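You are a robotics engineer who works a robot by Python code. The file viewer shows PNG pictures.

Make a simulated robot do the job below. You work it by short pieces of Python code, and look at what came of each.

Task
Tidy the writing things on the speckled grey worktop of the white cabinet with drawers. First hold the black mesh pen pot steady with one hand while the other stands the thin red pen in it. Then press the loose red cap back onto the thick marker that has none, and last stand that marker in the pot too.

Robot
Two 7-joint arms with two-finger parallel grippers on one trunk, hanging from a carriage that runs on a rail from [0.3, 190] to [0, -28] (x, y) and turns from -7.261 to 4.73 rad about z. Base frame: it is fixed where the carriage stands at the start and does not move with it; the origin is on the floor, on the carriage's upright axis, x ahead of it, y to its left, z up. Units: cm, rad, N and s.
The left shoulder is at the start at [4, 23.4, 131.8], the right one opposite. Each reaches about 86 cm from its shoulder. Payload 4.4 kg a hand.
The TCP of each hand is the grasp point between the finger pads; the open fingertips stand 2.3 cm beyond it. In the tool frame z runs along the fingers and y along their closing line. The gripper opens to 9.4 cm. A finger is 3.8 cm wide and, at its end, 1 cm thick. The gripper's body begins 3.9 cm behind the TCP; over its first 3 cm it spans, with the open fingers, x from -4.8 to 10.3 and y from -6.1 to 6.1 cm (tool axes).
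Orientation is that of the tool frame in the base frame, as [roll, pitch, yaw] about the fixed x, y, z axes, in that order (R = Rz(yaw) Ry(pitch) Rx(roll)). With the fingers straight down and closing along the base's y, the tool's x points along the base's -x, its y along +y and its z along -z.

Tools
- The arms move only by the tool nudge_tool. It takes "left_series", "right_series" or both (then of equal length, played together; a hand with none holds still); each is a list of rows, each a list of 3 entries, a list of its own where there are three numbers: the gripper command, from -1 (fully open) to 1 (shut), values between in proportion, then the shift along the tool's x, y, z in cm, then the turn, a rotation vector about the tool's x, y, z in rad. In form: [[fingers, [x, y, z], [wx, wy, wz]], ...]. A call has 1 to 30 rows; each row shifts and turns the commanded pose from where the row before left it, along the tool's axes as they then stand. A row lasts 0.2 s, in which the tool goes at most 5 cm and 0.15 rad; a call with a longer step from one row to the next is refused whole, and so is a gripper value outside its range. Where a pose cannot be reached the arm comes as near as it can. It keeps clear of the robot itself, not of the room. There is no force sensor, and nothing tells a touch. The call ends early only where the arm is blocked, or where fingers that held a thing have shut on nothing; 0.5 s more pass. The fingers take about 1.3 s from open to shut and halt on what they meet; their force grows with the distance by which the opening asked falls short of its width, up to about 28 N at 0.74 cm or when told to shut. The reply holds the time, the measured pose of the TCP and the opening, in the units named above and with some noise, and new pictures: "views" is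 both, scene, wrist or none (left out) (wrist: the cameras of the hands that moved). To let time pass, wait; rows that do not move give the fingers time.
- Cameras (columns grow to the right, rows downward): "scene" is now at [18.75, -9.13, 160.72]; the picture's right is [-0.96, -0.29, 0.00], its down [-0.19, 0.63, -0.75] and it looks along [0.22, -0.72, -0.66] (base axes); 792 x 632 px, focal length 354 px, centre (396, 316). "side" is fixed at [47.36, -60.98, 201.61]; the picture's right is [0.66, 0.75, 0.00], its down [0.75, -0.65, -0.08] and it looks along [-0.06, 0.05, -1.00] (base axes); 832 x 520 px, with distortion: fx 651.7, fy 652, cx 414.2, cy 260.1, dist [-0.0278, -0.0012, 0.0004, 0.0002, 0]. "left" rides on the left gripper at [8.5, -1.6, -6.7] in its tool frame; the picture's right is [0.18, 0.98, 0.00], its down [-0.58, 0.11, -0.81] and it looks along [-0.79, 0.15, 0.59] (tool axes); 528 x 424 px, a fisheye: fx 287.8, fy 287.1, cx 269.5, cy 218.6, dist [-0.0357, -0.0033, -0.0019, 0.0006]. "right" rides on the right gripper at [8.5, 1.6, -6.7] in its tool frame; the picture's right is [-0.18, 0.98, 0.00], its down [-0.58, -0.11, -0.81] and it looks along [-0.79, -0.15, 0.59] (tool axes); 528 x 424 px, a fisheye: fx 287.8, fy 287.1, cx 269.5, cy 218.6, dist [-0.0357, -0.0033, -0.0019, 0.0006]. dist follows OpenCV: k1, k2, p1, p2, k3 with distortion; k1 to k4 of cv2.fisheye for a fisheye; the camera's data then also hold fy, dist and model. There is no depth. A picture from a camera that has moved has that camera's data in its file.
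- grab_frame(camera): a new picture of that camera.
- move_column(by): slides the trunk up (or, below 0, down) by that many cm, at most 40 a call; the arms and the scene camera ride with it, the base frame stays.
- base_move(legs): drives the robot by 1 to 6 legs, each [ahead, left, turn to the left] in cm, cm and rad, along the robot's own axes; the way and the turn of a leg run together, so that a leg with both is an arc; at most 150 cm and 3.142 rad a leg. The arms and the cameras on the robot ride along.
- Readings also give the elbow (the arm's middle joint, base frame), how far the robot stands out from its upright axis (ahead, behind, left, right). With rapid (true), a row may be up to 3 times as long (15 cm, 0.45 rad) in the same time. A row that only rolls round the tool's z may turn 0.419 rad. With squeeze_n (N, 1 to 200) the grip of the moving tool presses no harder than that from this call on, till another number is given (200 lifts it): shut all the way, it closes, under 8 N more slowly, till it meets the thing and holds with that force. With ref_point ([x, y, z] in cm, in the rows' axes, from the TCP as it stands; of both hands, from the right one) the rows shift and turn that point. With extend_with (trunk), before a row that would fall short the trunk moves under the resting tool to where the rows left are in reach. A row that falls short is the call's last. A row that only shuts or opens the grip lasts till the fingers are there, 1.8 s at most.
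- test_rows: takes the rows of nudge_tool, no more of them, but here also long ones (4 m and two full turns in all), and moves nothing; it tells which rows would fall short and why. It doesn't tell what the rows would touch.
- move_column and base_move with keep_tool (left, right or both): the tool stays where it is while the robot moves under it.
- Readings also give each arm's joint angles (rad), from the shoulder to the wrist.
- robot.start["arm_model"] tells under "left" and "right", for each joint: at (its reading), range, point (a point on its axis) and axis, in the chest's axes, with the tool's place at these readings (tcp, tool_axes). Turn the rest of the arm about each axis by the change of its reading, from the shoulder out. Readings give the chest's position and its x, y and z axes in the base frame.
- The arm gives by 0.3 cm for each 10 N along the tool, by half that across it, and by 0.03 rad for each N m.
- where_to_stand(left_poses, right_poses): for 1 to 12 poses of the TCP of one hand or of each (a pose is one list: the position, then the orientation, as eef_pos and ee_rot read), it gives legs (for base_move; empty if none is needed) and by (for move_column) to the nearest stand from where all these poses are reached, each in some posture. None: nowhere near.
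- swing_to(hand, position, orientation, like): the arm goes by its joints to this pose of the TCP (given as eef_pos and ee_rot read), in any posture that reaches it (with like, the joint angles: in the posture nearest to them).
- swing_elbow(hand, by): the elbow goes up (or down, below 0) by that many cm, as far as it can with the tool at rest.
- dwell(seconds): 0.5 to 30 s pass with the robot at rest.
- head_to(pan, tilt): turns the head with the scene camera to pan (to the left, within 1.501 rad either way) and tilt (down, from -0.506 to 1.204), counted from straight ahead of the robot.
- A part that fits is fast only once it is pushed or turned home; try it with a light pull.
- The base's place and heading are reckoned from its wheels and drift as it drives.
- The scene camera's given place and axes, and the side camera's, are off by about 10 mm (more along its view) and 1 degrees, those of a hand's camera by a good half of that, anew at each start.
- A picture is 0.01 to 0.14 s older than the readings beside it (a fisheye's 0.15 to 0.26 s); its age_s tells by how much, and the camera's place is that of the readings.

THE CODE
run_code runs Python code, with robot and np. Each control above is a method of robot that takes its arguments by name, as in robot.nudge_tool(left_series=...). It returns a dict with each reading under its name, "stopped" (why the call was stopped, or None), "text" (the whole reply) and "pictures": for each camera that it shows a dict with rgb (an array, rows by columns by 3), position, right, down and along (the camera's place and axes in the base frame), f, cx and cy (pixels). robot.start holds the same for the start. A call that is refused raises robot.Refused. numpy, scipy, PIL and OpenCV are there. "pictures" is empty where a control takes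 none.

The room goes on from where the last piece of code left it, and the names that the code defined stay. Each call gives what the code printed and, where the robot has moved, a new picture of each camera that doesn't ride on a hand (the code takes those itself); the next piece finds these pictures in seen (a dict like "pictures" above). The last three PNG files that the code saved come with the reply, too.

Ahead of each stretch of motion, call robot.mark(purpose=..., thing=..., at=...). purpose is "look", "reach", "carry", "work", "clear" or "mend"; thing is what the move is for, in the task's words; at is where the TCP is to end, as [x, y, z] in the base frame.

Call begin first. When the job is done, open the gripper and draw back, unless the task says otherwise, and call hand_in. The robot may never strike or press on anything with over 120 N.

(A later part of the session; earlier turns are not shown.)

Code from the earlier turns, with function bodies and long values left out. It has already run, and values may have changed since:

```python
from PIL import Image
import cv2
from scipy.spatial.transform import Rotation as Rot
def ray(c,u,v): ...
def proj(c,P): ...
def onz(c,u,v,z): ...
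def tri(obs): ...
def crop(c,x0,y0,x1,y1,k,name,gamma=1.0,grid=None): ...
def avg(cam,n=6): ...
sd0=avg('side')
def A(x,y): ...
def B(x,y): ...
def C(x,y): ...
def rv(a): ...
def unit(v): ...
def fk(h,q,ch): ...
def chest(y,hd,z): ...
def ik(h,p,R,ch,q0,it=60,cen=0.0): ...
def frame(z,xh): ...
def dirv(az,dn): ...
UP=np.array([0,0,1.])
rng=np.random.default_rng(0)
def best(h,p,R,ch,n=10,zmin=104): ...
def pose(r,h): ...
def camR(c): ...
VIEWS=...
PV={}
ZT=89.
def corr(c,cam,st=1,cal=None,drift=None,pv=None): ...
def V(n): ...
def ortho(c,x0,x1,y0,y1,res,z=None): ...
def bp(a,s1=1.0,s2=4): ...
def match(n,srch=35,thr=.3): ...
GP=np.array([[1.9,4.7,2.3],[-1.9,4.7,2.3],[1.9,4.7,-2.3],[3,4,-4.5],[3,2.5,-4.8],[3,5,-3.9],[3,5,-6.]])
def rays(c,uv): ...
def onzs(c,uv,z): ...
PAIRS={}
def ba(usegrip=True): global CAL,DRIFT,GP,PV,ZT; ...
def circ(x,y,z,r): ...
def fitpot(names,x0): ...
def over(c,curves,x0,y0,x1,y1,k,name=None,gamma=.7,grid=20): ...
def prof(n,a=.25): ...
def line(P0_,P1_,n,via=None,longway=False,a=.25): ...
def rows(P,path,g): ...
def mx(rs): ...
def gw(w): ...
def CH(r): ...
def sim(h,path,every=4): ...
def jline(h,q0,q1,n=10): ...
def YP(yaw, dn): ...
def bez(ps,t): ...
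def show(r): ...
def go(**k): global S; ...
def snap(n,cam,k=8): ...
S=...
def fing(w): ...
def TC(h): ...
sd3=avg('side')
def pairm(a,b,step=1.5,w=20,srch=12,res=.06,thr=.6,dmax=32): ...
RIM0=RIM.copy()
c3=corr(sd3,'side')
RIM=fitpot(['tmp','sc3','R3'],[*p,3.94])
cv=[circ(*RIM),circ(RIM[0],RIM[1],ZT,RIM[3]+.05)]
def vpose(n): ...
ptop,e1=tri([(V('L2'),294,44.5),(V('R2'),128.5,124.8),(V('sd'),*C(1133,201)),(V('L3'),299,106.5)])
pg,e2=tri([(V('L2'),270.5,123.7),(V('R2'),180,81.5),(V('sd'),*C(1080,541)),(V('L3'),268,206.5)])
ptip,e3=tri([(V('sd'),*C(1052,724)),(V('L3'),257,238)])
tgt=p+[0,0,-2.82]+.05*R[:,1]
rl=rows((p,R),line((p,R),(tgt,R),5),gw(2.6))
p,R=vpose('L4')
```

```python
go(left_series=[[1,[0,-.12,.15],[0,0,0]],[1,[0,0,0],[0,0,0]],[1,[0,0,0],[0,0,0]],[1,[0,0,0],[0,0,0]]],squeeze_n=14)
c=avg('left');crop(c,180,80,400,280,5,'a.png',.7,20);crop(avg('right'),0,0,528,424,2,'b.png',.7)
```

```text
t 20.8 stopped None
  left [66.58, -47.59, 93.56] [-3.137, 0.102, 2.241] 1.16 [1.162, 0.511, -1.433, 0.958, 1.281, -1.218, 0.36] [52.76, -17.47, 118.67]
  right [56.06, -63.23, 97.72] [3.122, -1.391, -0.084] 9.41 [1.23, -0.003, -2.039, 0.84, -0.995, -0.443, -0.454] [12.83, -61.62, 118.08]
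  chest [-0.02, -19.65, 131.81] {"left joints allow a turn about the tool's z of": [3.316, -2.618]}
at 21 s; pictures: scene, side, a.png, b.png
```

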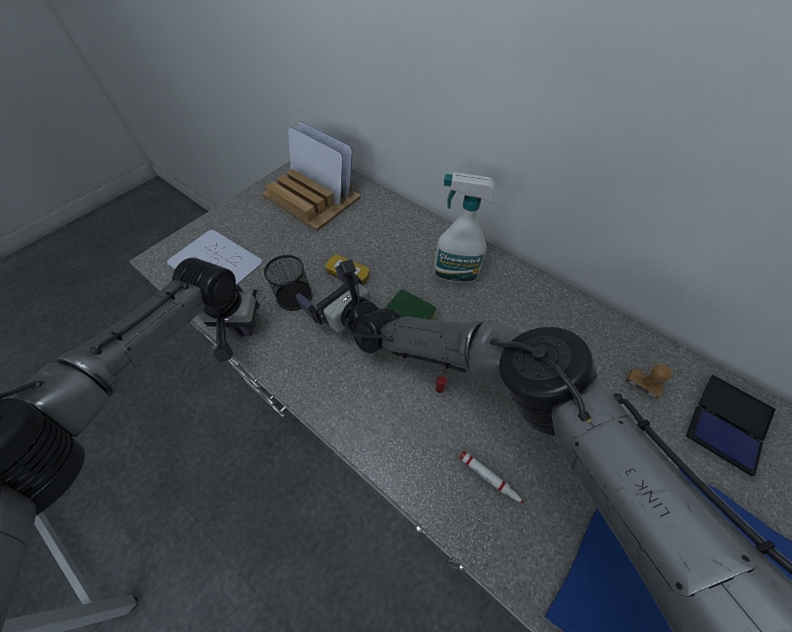

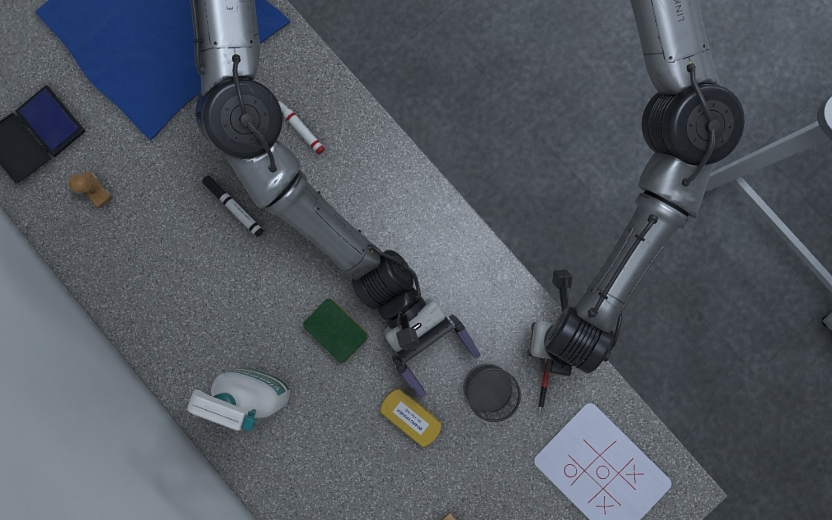

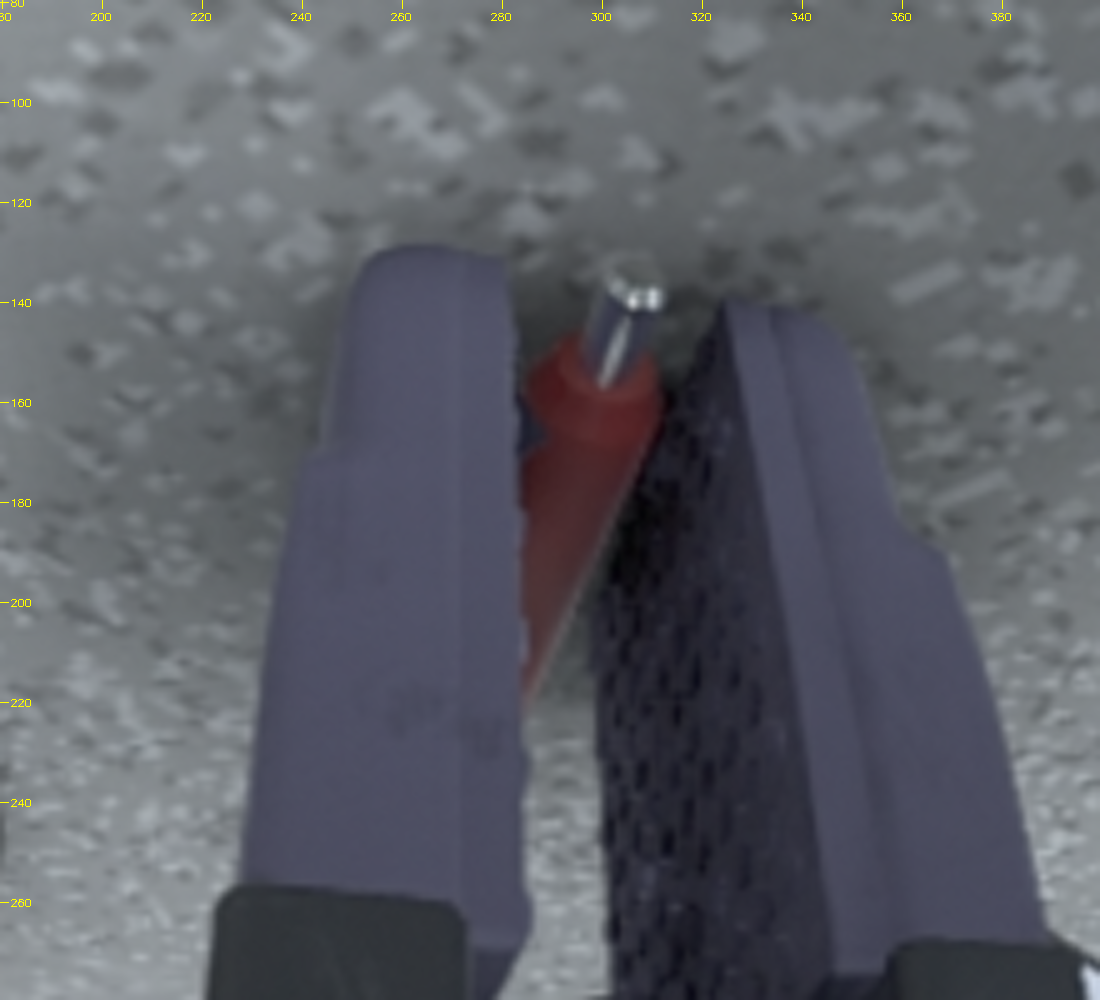

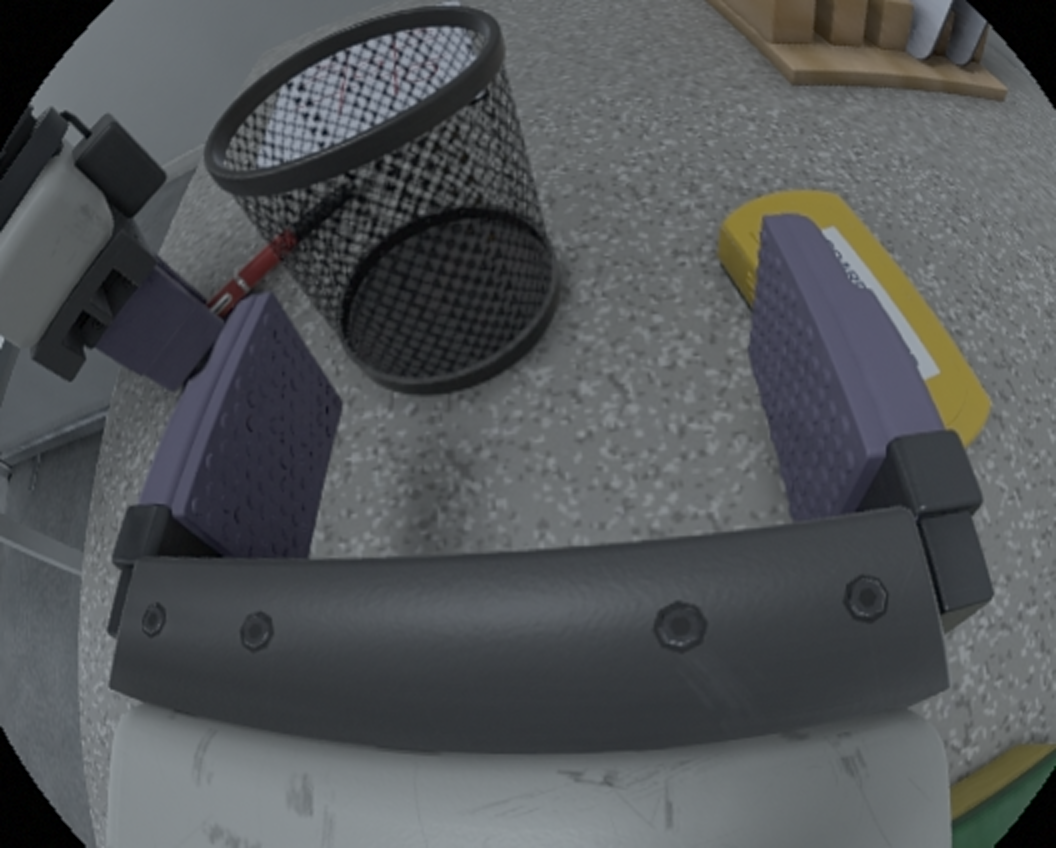

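```python
POT=np.array([RIM[0],RIM[1],ZT])
tipT=np.array([-11.2,.08,3.05]);topT=np.array([1.33,.08,1.8])
Rin=YP(245,23)
tipF=POT+[0,0,.45]-.7*dirv(245,0);pin=tipF-Rin@tipT
ppre=pin+[0,0,14.5]-2.5*dirv(245,0);print(pin,ppre)
p0,Q0=pose(S,'left')
y0=np.degrees(np.arctan2(Q0[1,0],Q0[0,0]));print(y0,Rot.from_matrix(Q0.T@YP(y0,95.85)).as_rotvec())
n=23;pl=[]
ts=prof(n,.2);us=np.r_[np.zeros(2),prof(n-2,.2)]
for t,u in zip(ts,us): pl.append((bez([p0,p0+[0,0,17],ppre],t),YP(*bez([[y0,95.85],[245,23]],u))))
rl=rows((p0,Q0),pl,1);print(mx(rl),[round((p+R@tipT)[2]-ZT,1) for p,R in pl]);sim('left',pl,6)
print([round(np.linalg.norm((p+R@tipT-POT)[:2]),1) for p,R in pl])
t=robot.test_rows(left_series=rl)['text'];print(t)
for dz in(0,-8,-10,-12):
    ch=(CH(S)[0]+[0,0,dz],CH(S)[1]);Rp=frame(dirv(-8,10),UP)
    print(dz,ik('right',POT+[0,0,6.5]-1.15*Rp[:,2],Rp,ch,S['right_joint angles'])[:3],ik('left',pin,Rin,ch,[1.2,.3,-1.2,.7,1.9,-.9,1.7])[:3])
```

```text
[ 64.415 -61.069 103.085] [ 65.472 -58.804 117.585]
128.3998418888175 [-0.005 -0.     0.   ]
(np.float64(1.59), np.float64(0.133)) [np.float64(1.0), np.float64(1.8), np.float64(2.7), np.float64(3.8), np.float64(4.8), np.float64(5.6), np.float64(6.3), np.float64(7.0), np.float64(7.6), np.float64(8.3), np.float64(8.9), np.float64(9.5), np.float64(10.1), np.float64(10.7), np.float64(11.3), np.float64(11.9), np.float64(12.4), np.float64(13.0), np.float64(13.6), np.float64(14.1), np.float64(14.5), np.float64(14.8), np.float64(15.0)]
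0 [ 1.17  0.52 -1.43  0.97  1.28 -1.23  0.36] 0.0 0.78 [ 53. -17. 119.] [ 66. -46. 110.]
6 [ 1.3   0.43 -1.4   0.79  1.44 -1.56  0.64] 0.0 0.45 [ 53. -21. 123.] [ 69. -50. 118.]
11 [ 1.41  0.24 -1.29  0.28  1.68 -1.8   0.91] 0.55 0.21 [ 49. -28. 127.] [ 74. -50. 123.]
12 [ 1.39  0.29 -1.23  0.39  1.74 -1.8   1.09] 1.18 0.21 [ 51. -26. 126.] [ 74. -49. 124.]
13 [ 1.39  0.31 -1.18  0.4   1.78 -1.79  1.2 ] 1.32 0.22 [ 51. -26. 126.] [ 74. -48. 124.]
14 [ 1.39  0.31 -1.13  0.39  1.83 -1.76  1.3 ] 1.15 0.24 [ 51. -26. 126.] [ 75. -48. 125.]
15 [ 1.41  0.26 -1.09  0.26  1.87 -1.74  1.33] 0.46 0.23 [ 50. -27. 127.] [ 76. -48. 125.]
18 [ 1.3   0.41 -0.96  0.63  1.99 -1.45  1.74] 0.0 0.56 [ 53. -22. 124.] [ 75. -46. 125.]
22 [ 1.18  0.48 -0.87  0.9   2.   -1.09  1.99] 0.0 0.86 [ 53. -19. 121.] [ 72. -45. 124.]
[np.float64(9.8), np.float64(9.8), np.float64(10.1), np.float64(10.6), np.float64(11.4), np.float64(12.3), np.float64(13.0), np.float64(13.6), np.float64(14.1), np.float64(14.3), np.float64(14.4), np.float64(14.2), np.float64(13.8), np.float64(13.3), np.float64(12.5), np.float64(11.5), np.float64(10.3), np.float64(9.0), np.float64(7.5), np.float64(5.9), np.float64(4.6), np.float64(3.7), np.float64(3.2)]
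left hand would fall short: row 12, 13 (row 12: the arm is stretched; short by 0.4 cm and 0.035 rad; another posture of the arm reaches the last pose; with extend_with the robot looks for a place from which the rows are in reach)
0 (array([ 1.116, -0.371, -2.096,  0.18 , -1.474, -0.299,  0.153]), np.float64(1.4985678856934237), np.float64(0.02999999999999997)) (array([ 1.122,  0.282, -0.973,  0.455,  2.195, -1.076,  1.559]), np.float64(0.009967081390612035), np.float64(0.419628403880474))
-8 (array([ 1.312, -0.201, -1.985,  0.623, -0.739, -0.303, -0.63 ]), np.float64(0.0011993273500228356), np.float64(0.2003342183997468)) (array([ 1.172,  0.409, -1.013,  0.747,  2.15 , -1.019,  1.81 ]), np.float64(0.0005821198220271352), np.float64(0.7118988182060492))
-10 (array([ 1.362, -0.175, -1.995,  0.701, -0.6  , -0.32 , -0.738]), np.float64(0.009159982062589578), np.float64(0.22686832094892992)) (array([ 1.194,  0.427, -1.019,  0.786,  2.141, -1.018,  1.858]), np.float64(0.0006851425311320751), np.float64(0.7212460300335222))
-12 (array([ 1.418, -0.158, -2.028,  0.764, -0.493, -0.339, -0.788]), np.float64(0.007619691587500638), np.float64(0.24297601757106085)) (array([ 1.218,  0.442, -1.024,  0.818,  2.133, -1.02 ,  1.902]), np.float64(0.0010035291402849737), np.float64(0.7288882220154513))
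at 21 s; pictures: scene, side
```

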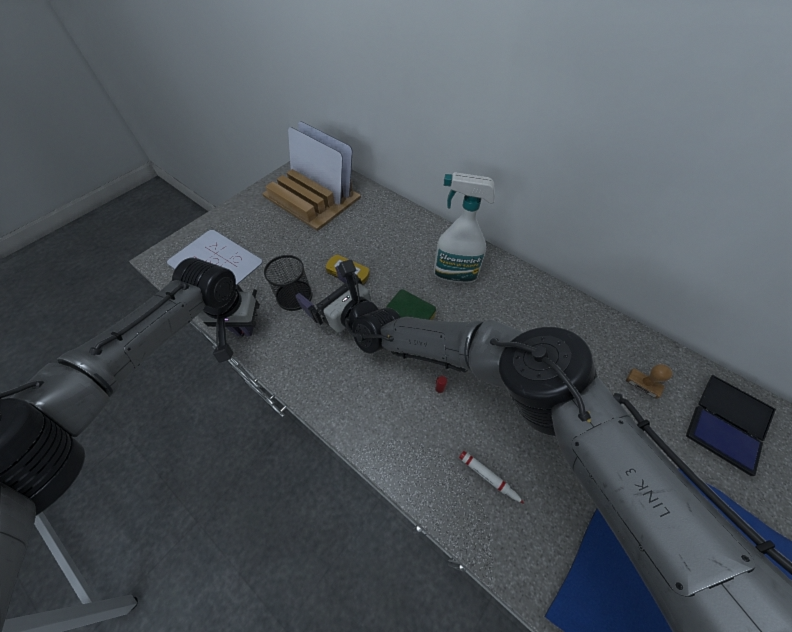

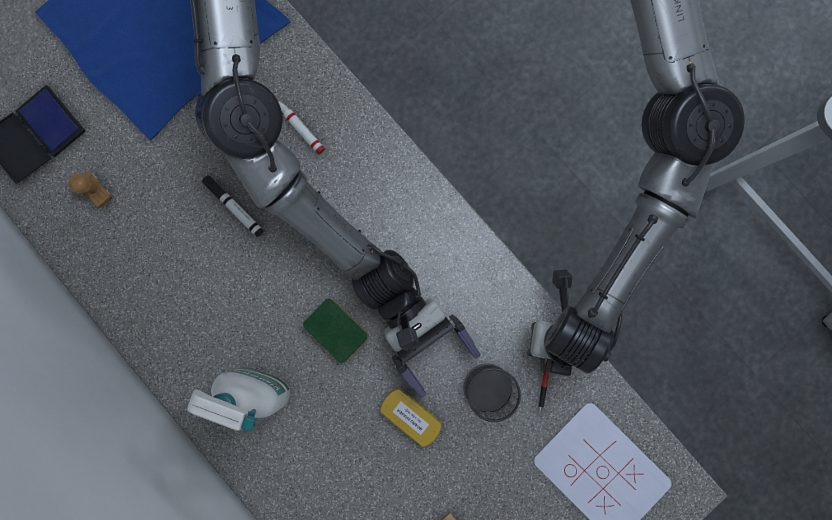

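```python
ppre=pin+[0,0,14.5]-6*dirv(245,0)
pl=[(bez([p0,p0+[0,0,9],p0+[-6,3,19],ppre],t),YP(*bez([[y0,95.85],[245,23]],u))) for t,u in zip(ts,us)]
rl=rows((p0,Q0),pl,1);print(mx(rl),[float(round((p+R@tipT)[2]-ZT,1)) for p,R in pl]);sim('left',pl,6)
t=robot.test_rows(left_series=rl)['text'];print(t);assert 'short' not in t
robot.mark(purpose='carry',thing='thin red pen',at=ppre.tolist())
go(left_series=rl)
Rpot=frame(dirv(-8,10),UP);ppot=POT+[0,0,6.5]-1.15*Rpot[:,2]
if S['stopped'] is None and S['left_width']>.7:
    robot.mark(purpose='reach',thing='black mesh pen pot',at=ppot.tolist())
    S=robot.move_column(by=-9,keep_tool='both');show(S)
crop(avg('left'),0,0,528,424,2,'a.png',.8);snap('R5','right');over(V('R5'),cv,0,0,528,424,2,'b.png')
```

```text
(np.float64(1.56), np.float64(0.133)) [0.9, 1.5, 2.3, 3.2, 4.0, 4.6, 5.2, 5.9, 6.5, 7.2, 7.9, 8.5, 9.2, 9.9, 10.6, 11.3, 12.0, 12.7, 13.4, 14.0, 14.5, 14.8, 15.0]
0 [ 1.17  0.52 -1.43  0.97  1.28 -1.22  0.36] 0.0 0.78 [ 53. -17. 119.] [ 66. -46. 110.]
6 [ 1.28  0.48 -1.4   0.9   1.44 -1.54  0.69] 0.0 0.46 [ 53. -20. 122.] [ 68. -48. 117.]
12 [ 1.33  0.48 -1.27  0.76  1.83 -1.74  1.25] 0.0 0.27 [ 54. -20. 124.] [ 73. -46. 123.]
18 [ 1.25  0.58 -1.06  0.9   2.11 -1.37  1.81] 0.0 0.64 [ 55. -16. 123.] [ 74. -42. 124.]
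22 [ 1.2   0.57 -0.96  0.94  2.12 -1.08  1.95] 0.0 0.74 [ 54. -16. 121.] [ 73. -42. 124.]
every row is in reach
t 25.7 stopped None
  left [66.66, -55.69, 117.5] [-3.135, -1.167, -2.013] 1.13 [1.166, 0.559, -0.887, 0.956, 2.047, -1.105, 1.976] [53.63, -15.76, 120.56]
  right [56.06, -63.25, 97.73] [3.122, -1.391, -0.084] 9.41 [1.232, -0.002, -2.039, 0.841, -0.993, -0.442, -0.456] [12.83, -61.62, 118.08]
  chest [-0.03, -19.64, 131.77] {"left joints allow a turn about the tool's z of": [4.887, -1.047]}
t 27.7 stopped None
  left [66.7, -55.72, 117.55] [-3.133, -1.167, -2.013] 1.13 [1.307, 0.583, -0.922, 0.99, 2.054, -1.147, 2.112] [55.04, -15.7, 116.34]
  right [56.17, -63.29, 97.72] [3.121, -1.391, -0.082] 9.41 [1.449, 0.068, -2.103, 1.107, -0.63, -0.482, -0.681] [12.26, -65.26, 117.1]
  chest [0.01, -19.59, 122.97] {}
at 28 s; pictures: scene, side, a.png, b.png
```

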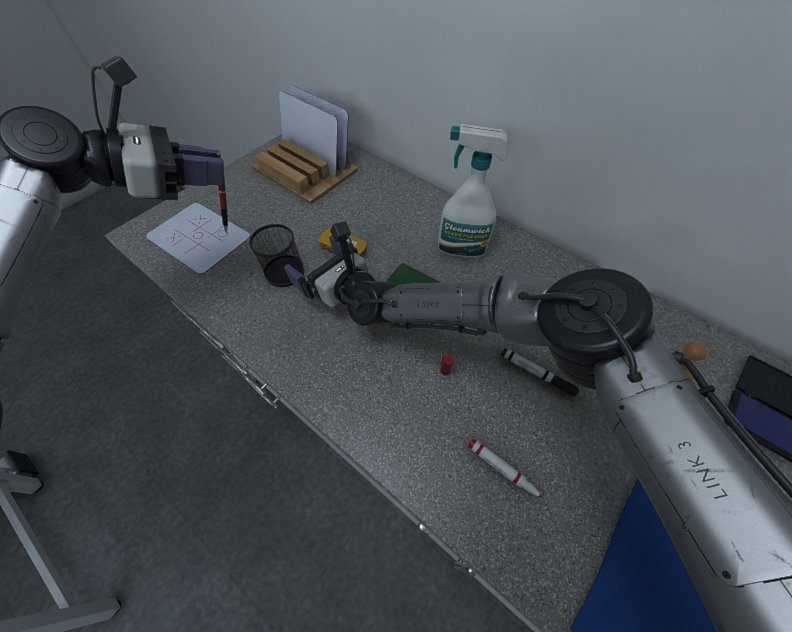

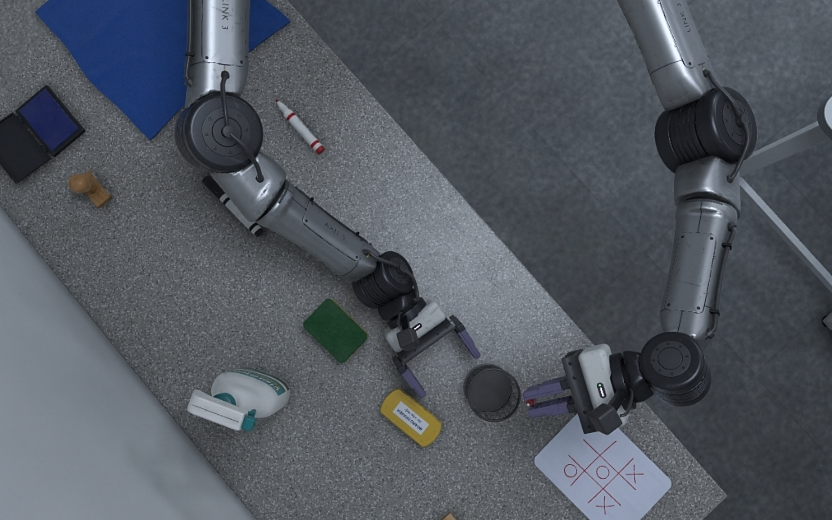

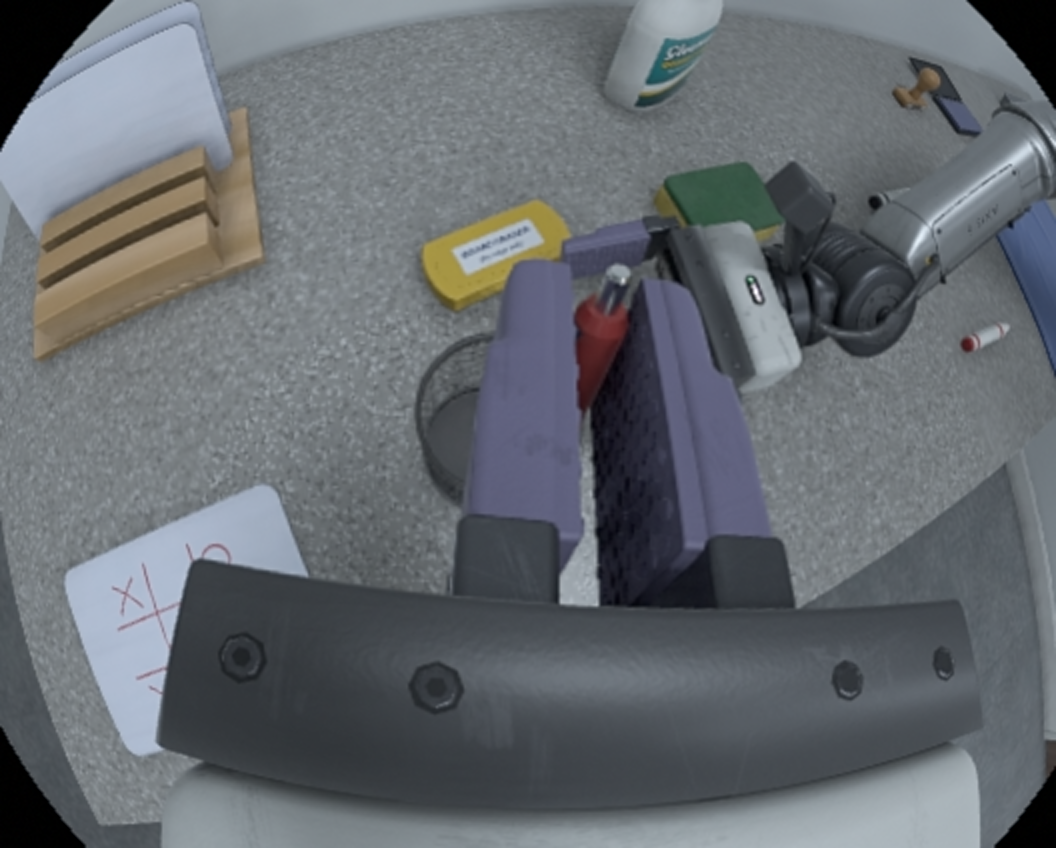

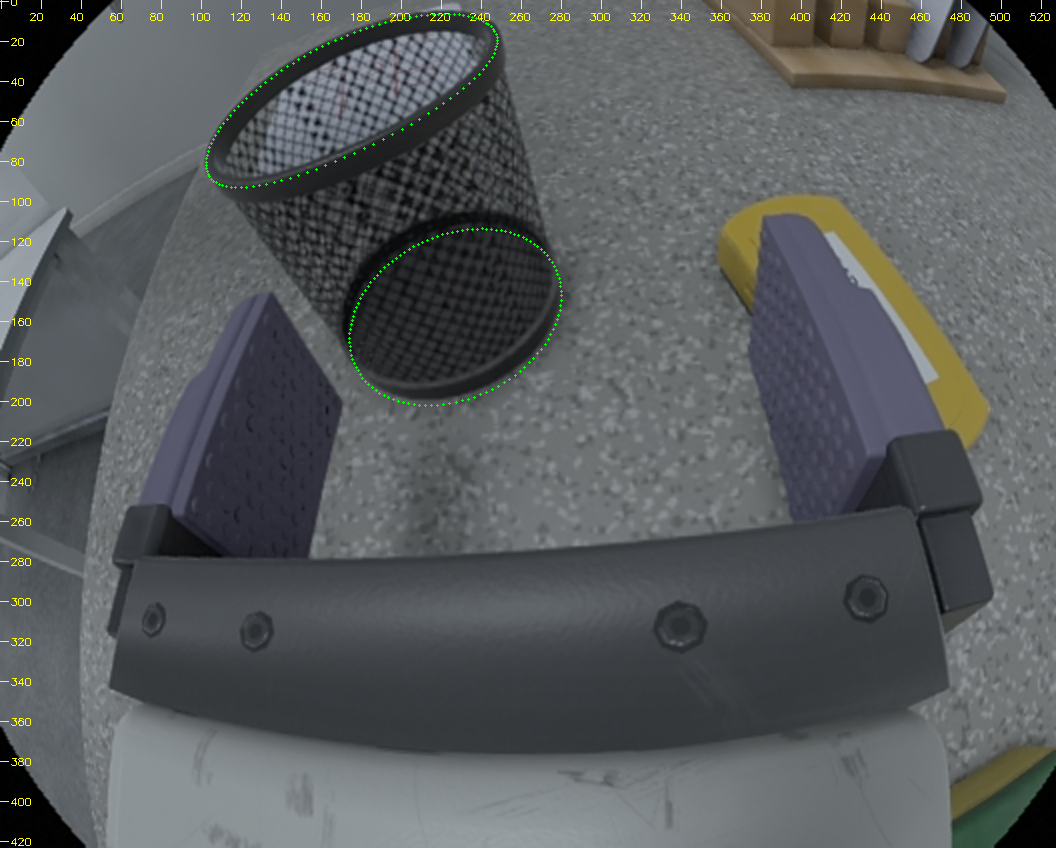

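```python
p0,Q0=pose(S,'right');fw=dirv(-8,0);lf=dirv(82,0)
ppot=POT+[0,0,6.5]-1.25*Rpot[:,2]
n=12;w=Rot.from_matrix(Q0.T@Rpot).as_rotvec()
pr=[(bez([p0,p0+4*lf,ppot-6.5*fw,ppot],t),Q0@rv(w*t)) for t in prof(n)]
def clr(p,R):
    pts=np.array([p+R@[x,y,z] for x in(-1.9,1.9) for y in(-5.7,-5.2,-4.7,4.7,5.7) for z in np.linspace(-3,2.3,12)])
    return float(round(np.linalg.norm((pts-POT)[:,:2],axis=1).min()-4.05,2))
print([clr(*x) for x in pr])
rr=rows((p0,Q0),pr,-1);t=robot.test_rows(right_series=rr)['text'];print(t);assert 'short' not in t and min(clr(*x) for x in pr)>.45
robot.mark(purpose='reach',thing='black mesh pen pot',at=ppot.tolist())
go(right_series=rr);print(ppot)
snap('R6','right');over(V('R6'),cv,0,0,528,424,2,'b.png')
```

```text
[1.63, 1.77, 2.0, 2.17, 2.22, 2.12, 1.84, 1.43, 0.97, 0.66, 0.65, 0.65]
every row is in reach
t 30.6 stopped None
  left [66.68, -55.73, 117.5] [-3.133, -1.167, -2.015] 1.13 [1.307, 0.583, -0.922, 0.99, 2.054, -1.147, 2.112] [55.04, -15.7, 116.34]
  right [63.46, -60.06, 98.07] [-3.112, -1.397, -0.164] 9.41 [1.349, -0.192, -2.033, 0.665, -0.677, -0.323, -0.627] [17.57, -56.82, 113.39]
  chest [-0.01, -19.59, 122.96] {"right joints allow a turn about the tool's z of": [5.061, -2.793]}
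[ 63.491 -60.077  97.85 ]
at 31 s; pictures: scene, side, b.png
```

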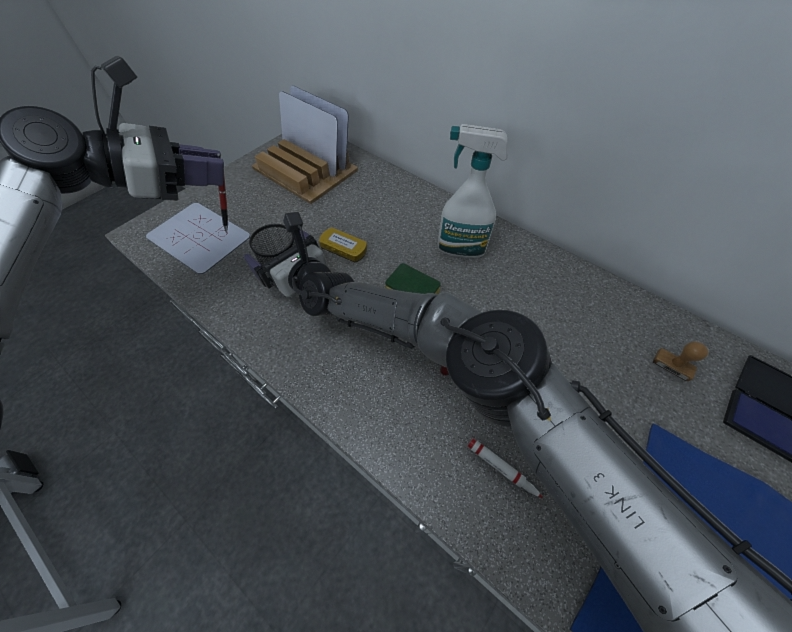

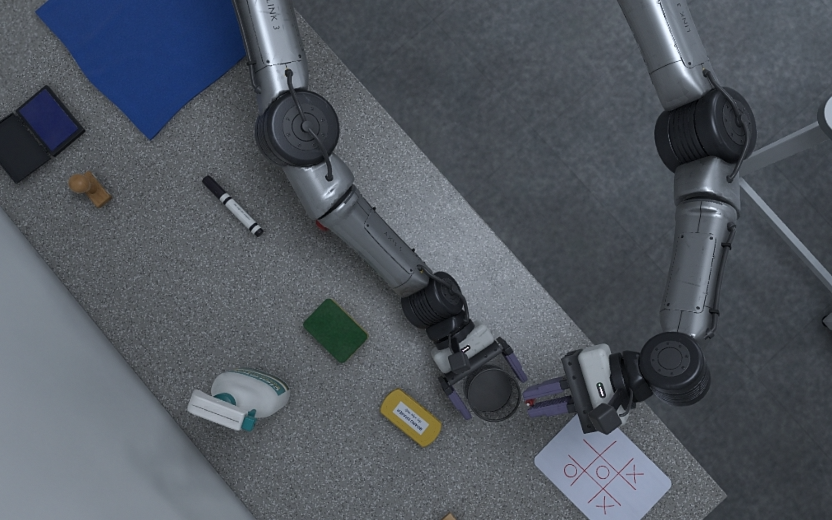

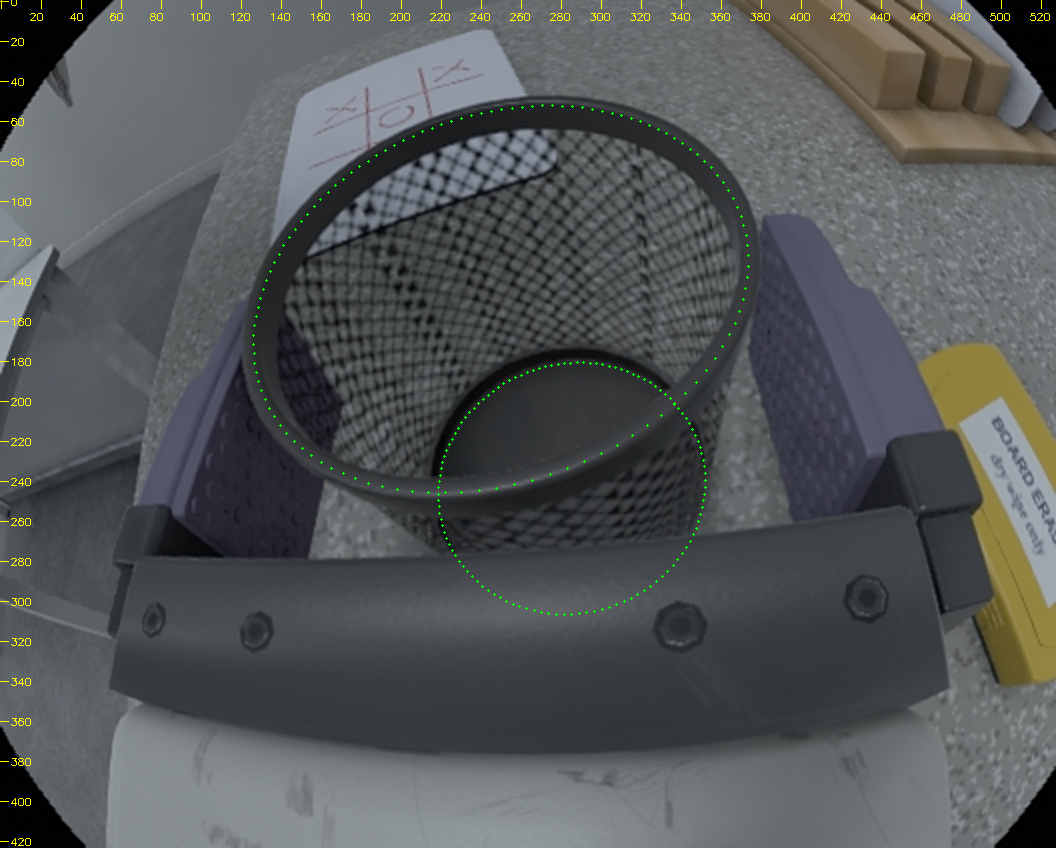

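```python
robot.mark(purpose='work',thing='black mesh pen pot',at=ppot.tolist())
go(right_series=[[1,[0,0,0],[0,0,0]]],squeeze_n=8)
snap('R7','right');snap('sc7','scene');match('sc7',15);pairm('R3','R7');pairm('R2','R7')
for k in('R5','R6'): del VIEWS[k]
ba()
p,R=pose(S,'left');pen=[np.linspace(p+R@topT,p+R@tipT,6)]
over(V('R7'),cv+pen,0,0,528,424,2,'b.png')
Image.fromarray(np.hstack([over(V('sc7'),pen,190,140,270,250,8),over(V('R7'),pen,0,0,80,110,8)])).save('a.png')
```

```text
t 32.1 stopped None
  left [66.69, -55.72, 117.5] [-3.133, -1.167, -2.015] 1.13 [1.307, 0.583, -0.922, 0.99, 2.054, -1.147, 2.112] [55.04, -15.7, 116.34]
  right [63.46, -60.06, 98.08] [-3.111, -1.399, -0.165] 8.0 [1.349, -0.192, -2.033, 0.665, -0.677, -0.325, -0.627] [17.57, -56.82, 113.39]
  chest [0.0, -19.58, 122.96] {"right joints allow a turn about the tool's z of": [5.061, -2.793]}
sc7 138 [-0.013 -0.043  0.86 ] [0.011 0.016 0.146]
R3 R7 73 [-0.132 -0.096]
R2 R7 62 [-0.132 -0.1  ]
sd sc0 151 med cm 0.008 | sd L0 11 med cm 0.015 | sd R0 91 med cm 0.011 | sd sc1 129 med cm 0.006 | sd L1 118 med cm 0.016 | sd R1 116 med cm 0.012 | sd L2 17 med cm 0.012 | sd R2 32 med cm 0.007 | sd L3 5 med cm 0.01 | sd R3 17 med cm 0.007 | sd sc3 137 med cm 0.006 | sd sc7 138 med cm 0.006 | L2 L3 50 med cm 0.003 | R2 R3 80 med cm 0.006 | L2 R2 85 med cm 0.005 | L1 L2 52 med cm 0.01 | L1 R2 88 med cm 0.009 | sc1 L2 47 med cm 0.007 | sc1 R2 42 med cm 0.007 | R0 L3 28 med cm 0.014 | L3 L4 120 med cm 0.002 | L2 L4 109 med cm 0.003 | R3 R7 73 med cm 0.005 | R2 R7 62 med cm 0.01 | g 2.4 g 1.9 g 1.1 g 0.6 
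ZT 91.11755209211249 0.09220934144456508 drift [-0.033  0.004  0.   ] cost 291.6343188664365
side [ 0.446  0.424 -0.569  0.001 -0.005  0.003] [0.087 0.102 0.129 0.001 0.001 0.001]
scene [-0.362 -0.527  0.794  0.014  0.016  0.015] [0.078 0.067 0.123 0.001 0.001 0.001]
left [-0.689 -0.261  1.037 -0.003 -0.007 -0.007] [0.021 0.044 0.102 0.001 0.001 0.001]
right [ 0.366  0.233  0.885 -0.01   0.002 -0.005] [0.017 0.045 0.104 0.001 0.001 0.001]
[[ 1.845  4.865  2.27 ]
 [-1.846  4.863  2.27 ]
 [ 1.856  4.871 -2.945]]
at 32 s; pictures: scene, side, b.png, a.png
```

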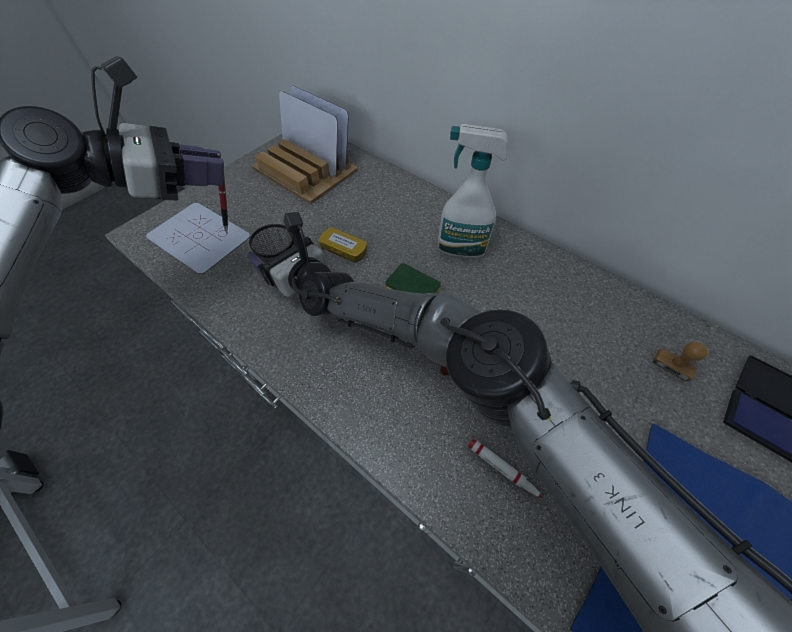

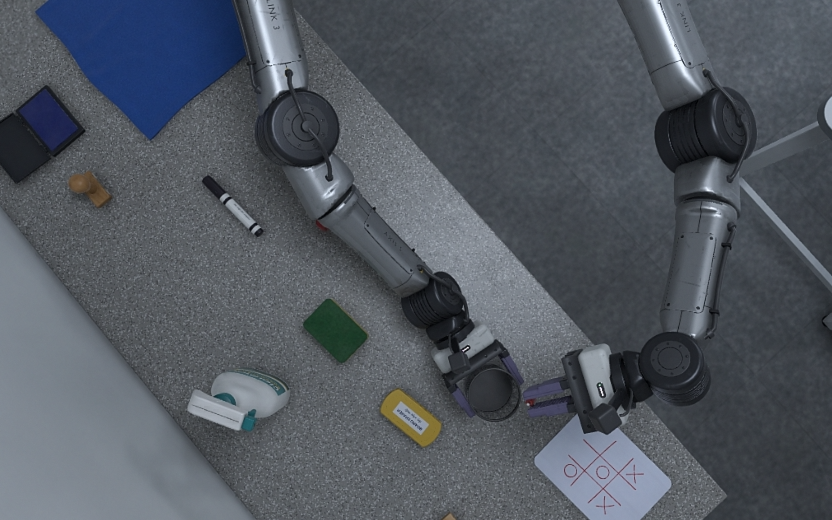

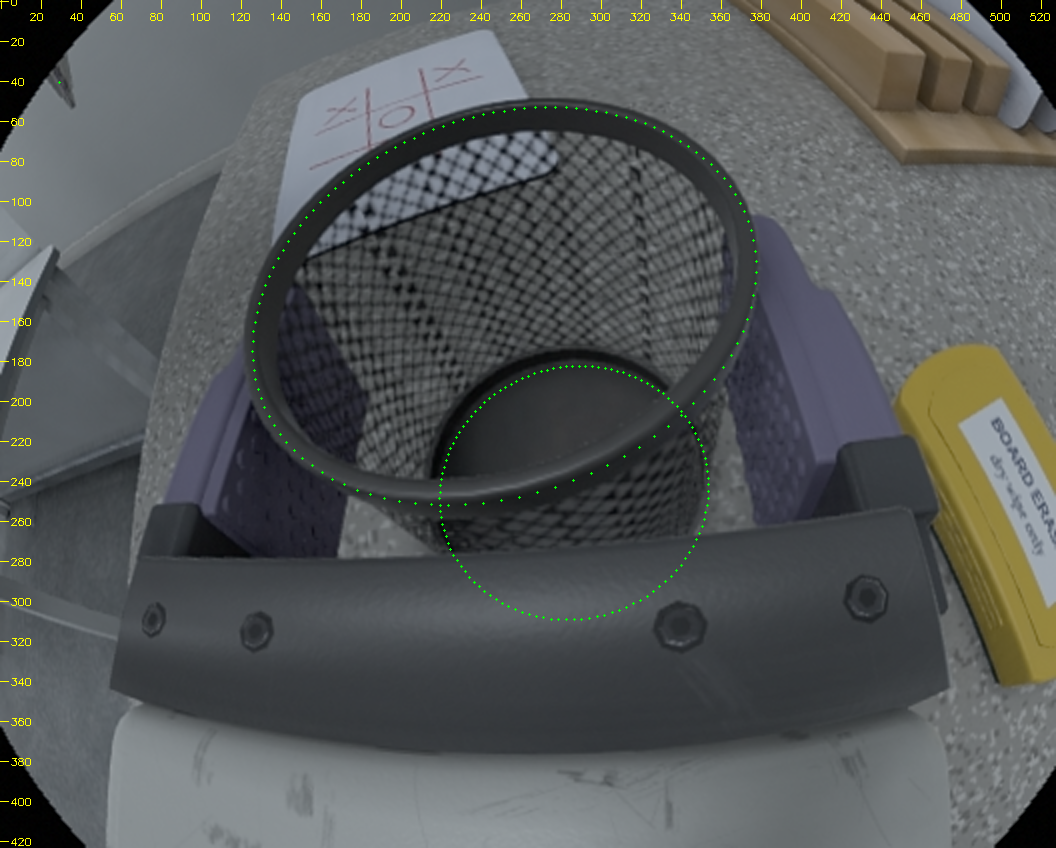

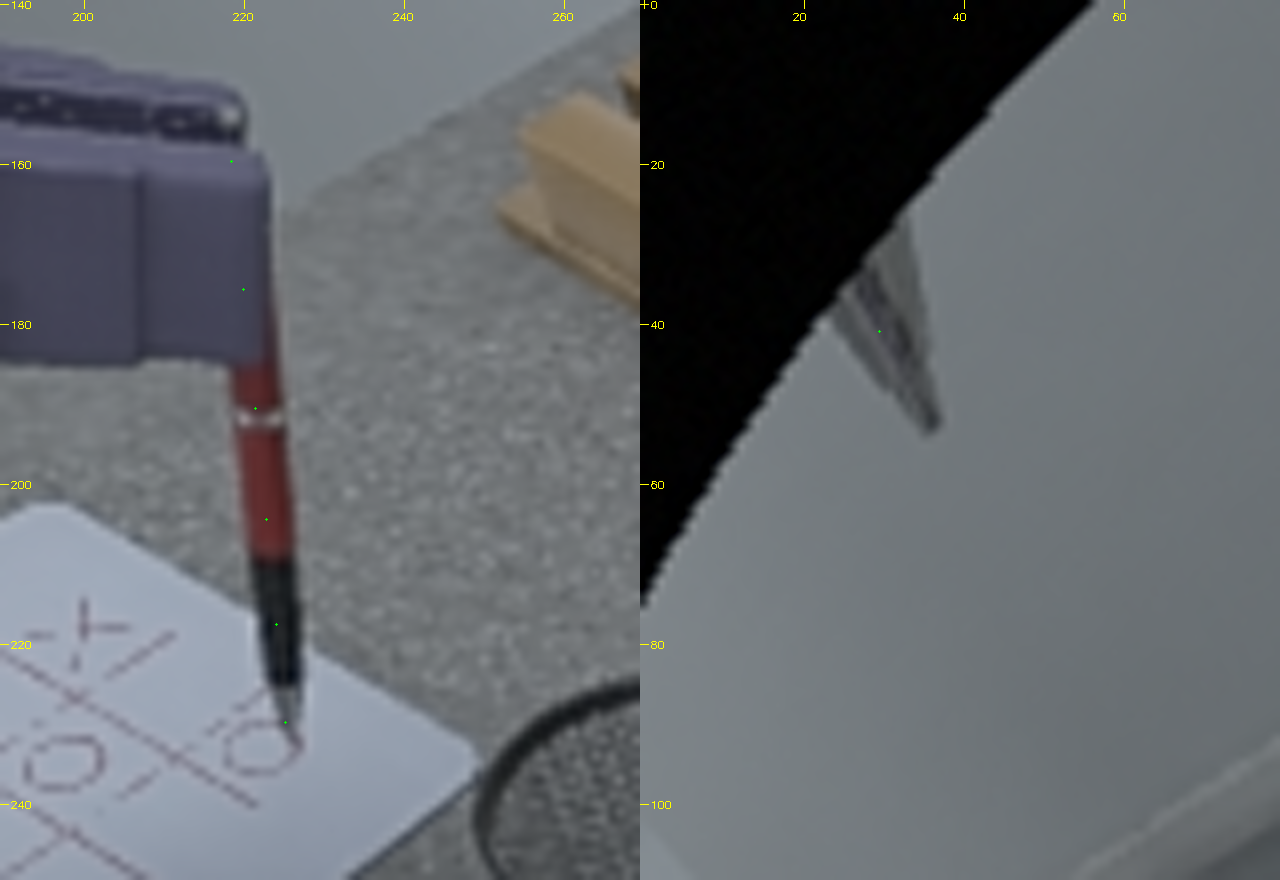

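```python
tp,e=tri([(V('R7'),36.2,53.7),(V('sc7'),226,233)]);p0,Q0=pose(S,'left');tipT=Q0.T@(tp-p0);print(tipT,e)
POT=np.array([RIM[0]+.1,RIM[1]+.05,ZT])
tipF=POT+[0,0,.65]-.7*dirv(245,0);pin=tipF-Rin@tipT
n=13;w=Rot.from_matrix(Q0.T@Rin).as_rotvec()
pl=[(bez([p0,pin+[0,0,14],pin+[0,0,12],pin],t),Q0@rv(w*t)) for t in prof(n,.35)]
print(np.array([p+R@tipT-POT for p,R in pl]).round(1).tolist())
rl=rows((p0,Q0),pl,1);t=robot.test_rows(left_series=rl)['text'];print(t);assert 'short' not in t
robot.mark(purpose='carry',thing='thin red pen',at=pin.tolist())
go(left_series=rl);print(pin)
p,R=pose(S,'left');pen=[np.linspace(p+R@topT,p+R@tipT,6)];print(p+R@tipT-POT)
c=V('R7');c['rgb']=avg('right')['rgb'];over(c,pen,0,0,528,424,2,'b.png')
crop(avg('left'),0,0,528,424,2,'a.png',.8)
```

```text
[-11.861   0.097   3.182] [0.01, 0.01]
[[2.4, 5.6, 14.3], [2.1, 4.9, 14.3], [1.7, 4.0, 14.2], [1.3, 3.0, 14.0], [0.9, 2.2, 13.5], [0.7, 1.5, 12.7], [0.5, 1.1, 11.4], [0.4, 0.9, 9.8], [0.3, 0.7, 7.7], [0.3, 0.7, 5.3], [0.3, 0.6, 3.2], [0.3, 0.6, 1.6], [0.3, 0.6, 0.7]]
every row is in reach
t 35.2 stopped None
  left [64.53, -61.05, 104.04] [-3.133, -1.167, -2.015] 1.13 [1.15, 0.398, -0.88, 0.78, 2.007, -1.065, 1.878] [51.52, -21.04, 110.4]
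  right [63.46, -60.06, 98.08] [-3.116, -1.401, -0.162] 7.97 [1.349, -0.192, -2.033, 0.665, -0.675, -0.325, -0.627] [17.57, -56.82, 113.39]
  chest [0.0, -19.58, 122.96] {"left joints allow a turn about the tool's z of": [4.887, -1.222]}
[ 64.473 -61.15  103.929]
[0.402 0.743 0.765]
at 35 s; pictures: scene, side, b.png, a.png
```

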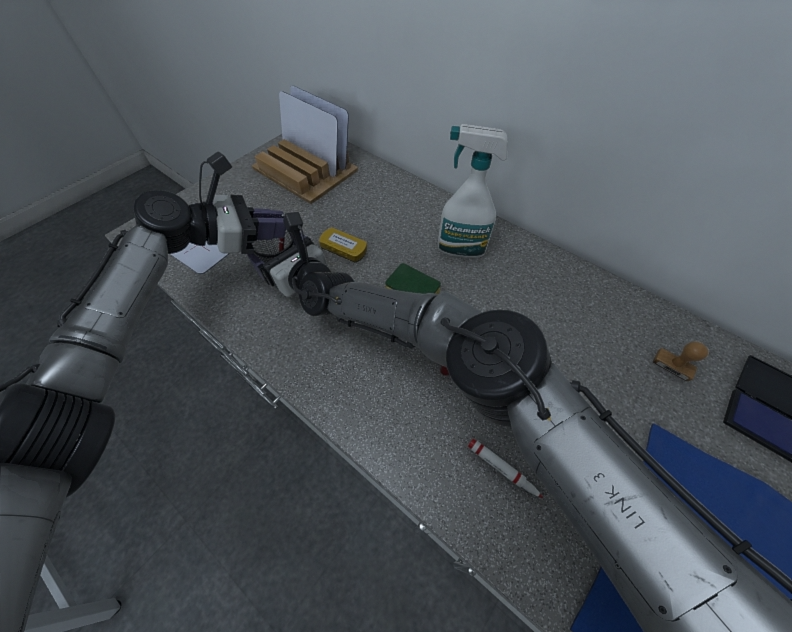

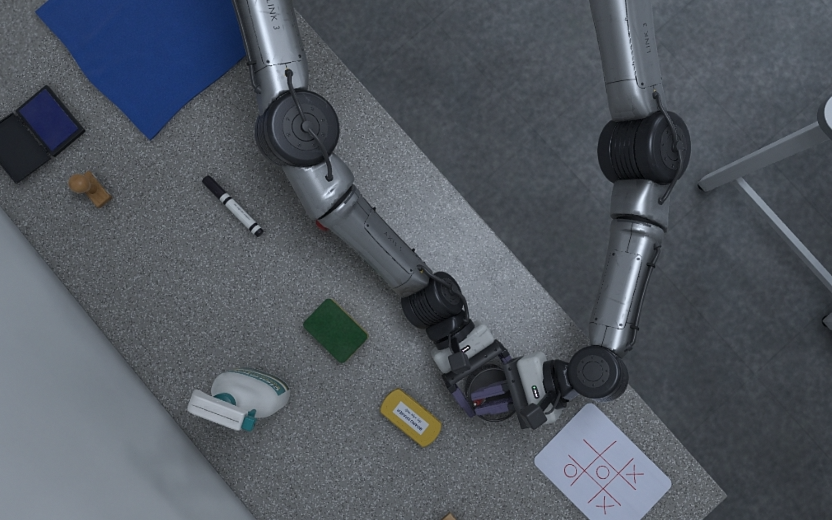

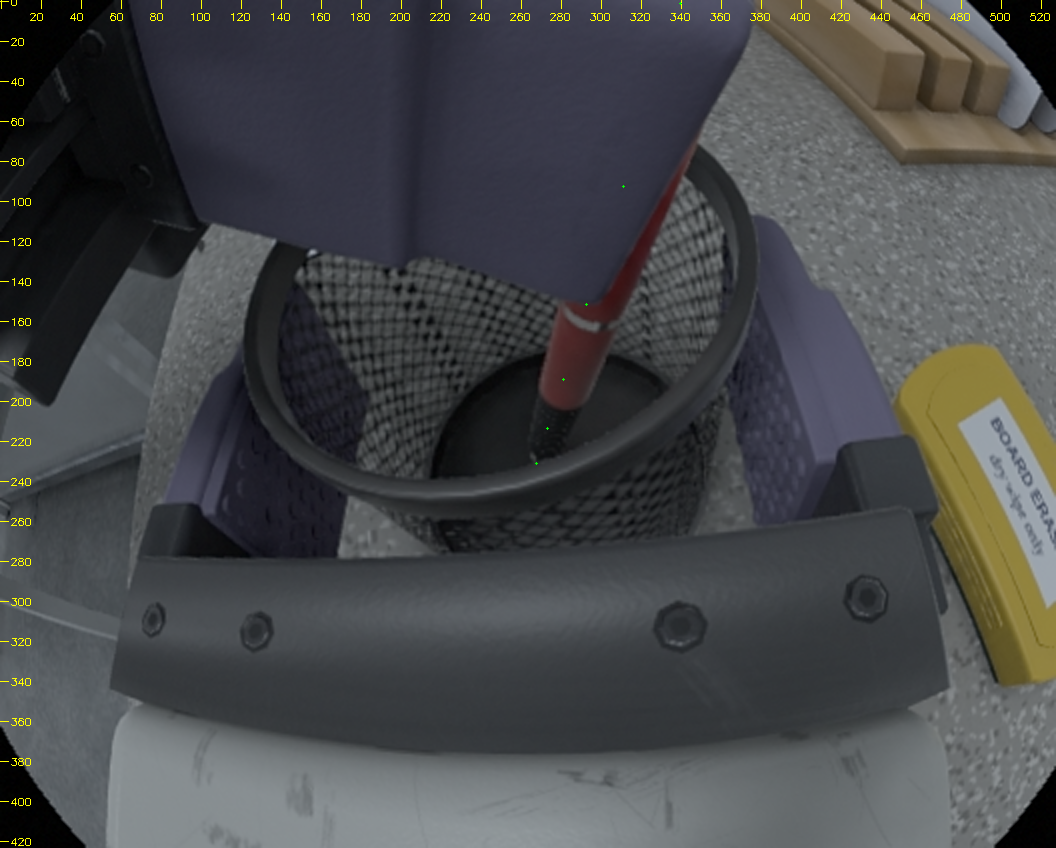

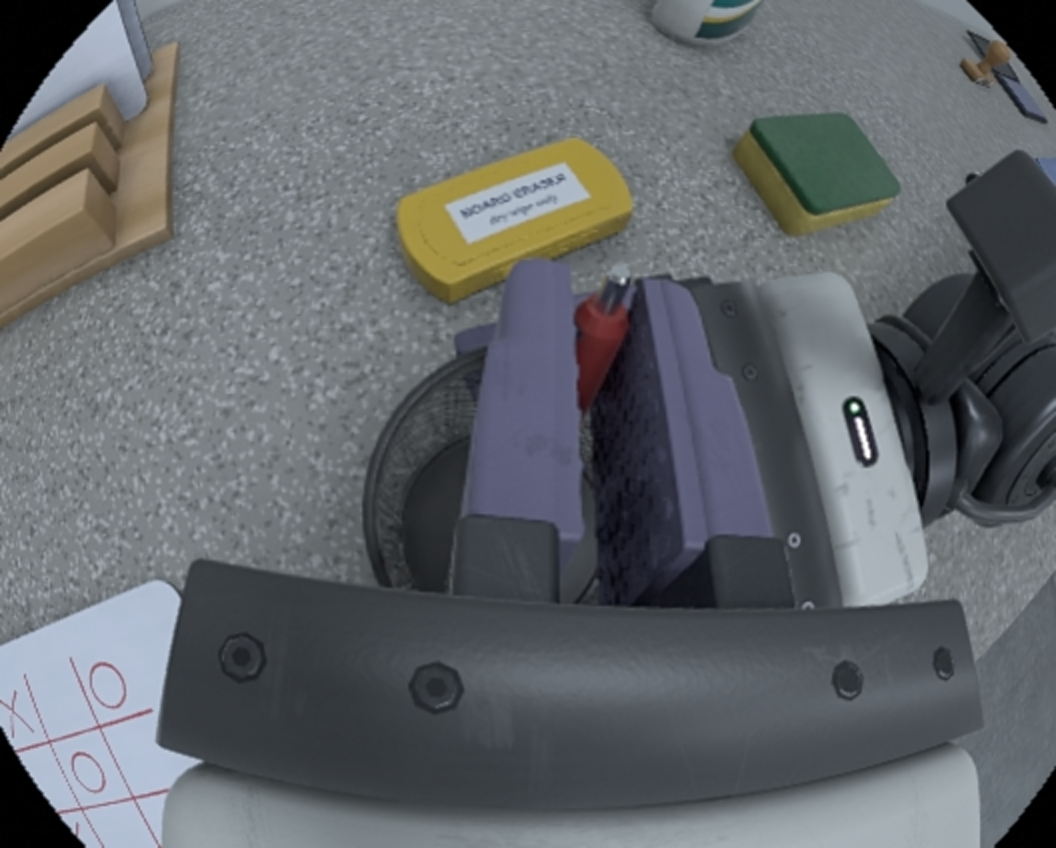

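```python
p0,Q0=pose(S,'left');Z=[0,0,0]
rl=[[1,(Q0.T@[0,0,-.35]).tolist(),Z],[gw(2.6),Z,Z]]
go(left_series=rl)
c=V('R7');c['rgb']=avg('right')['rgb'];crop(c,0,0,528,424,2,'b.png',.7)
p0,Q0=pose(S,'left');pt=p0-7*Q0[:,2]+[0,0,4]
if S['left_width']>2:
    robot.mark(purpose='clear',thing='thin red pen',at=pt.tolist())
    go(left_series=rows((p0,Q0),line((p0,Q0),(pt,Q0),5),gw(3.2)))
crop(avg('right'),0,0,528,424,2,'a.png',.7);crop(avg('left'),0,0,528,424,2,'c.png',.8)
```

```text
t 36.1 stopped None
  left [64.47, -61.17, 103.56] [-3.135, -1.167, -2.013] 2.62 [1.15, 0.391, -0.878, 0.761, 2.009, -1.068, 1.862] [51.24, -21.55, 110.34]
  right [63.46, -60.07, 98.08] [-3.116, -1.401, -0.162] 7.97 [1.349, -0.192, -2.033, 0.665, -0.677, -0.325, -0.627] [17.57, -56.82, 113.39]
  chest [0.0, -19.59, 122.96] {"left joints allow a turn about the tool's z of": [4.887, -1.222]}
t 37.5 stopped None
  left [67.15, -55.27, 110.43] [-3.132, -1.168, -2.015] 3.23 [1.196, 0.576, -0.899, 0.967, 2.059, -1.117, 2.0] [54.56, -15.49, 112.54]
  right [63.47, -60.05, 98.08] [-3.118, -1.399, -0.16] 7.97 [1.358, -0.188, -2.039, 0.675, -0.661, -0.328, -0.637] [17.92, -57.19, 113.95]
  chest [0.05, -19.72, 122.77] {"left joints allow a turn about the tool's z of": [5.061, -1.047]}
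at 37 s; pictures: scene, side, b.png, a.png, c.png
```

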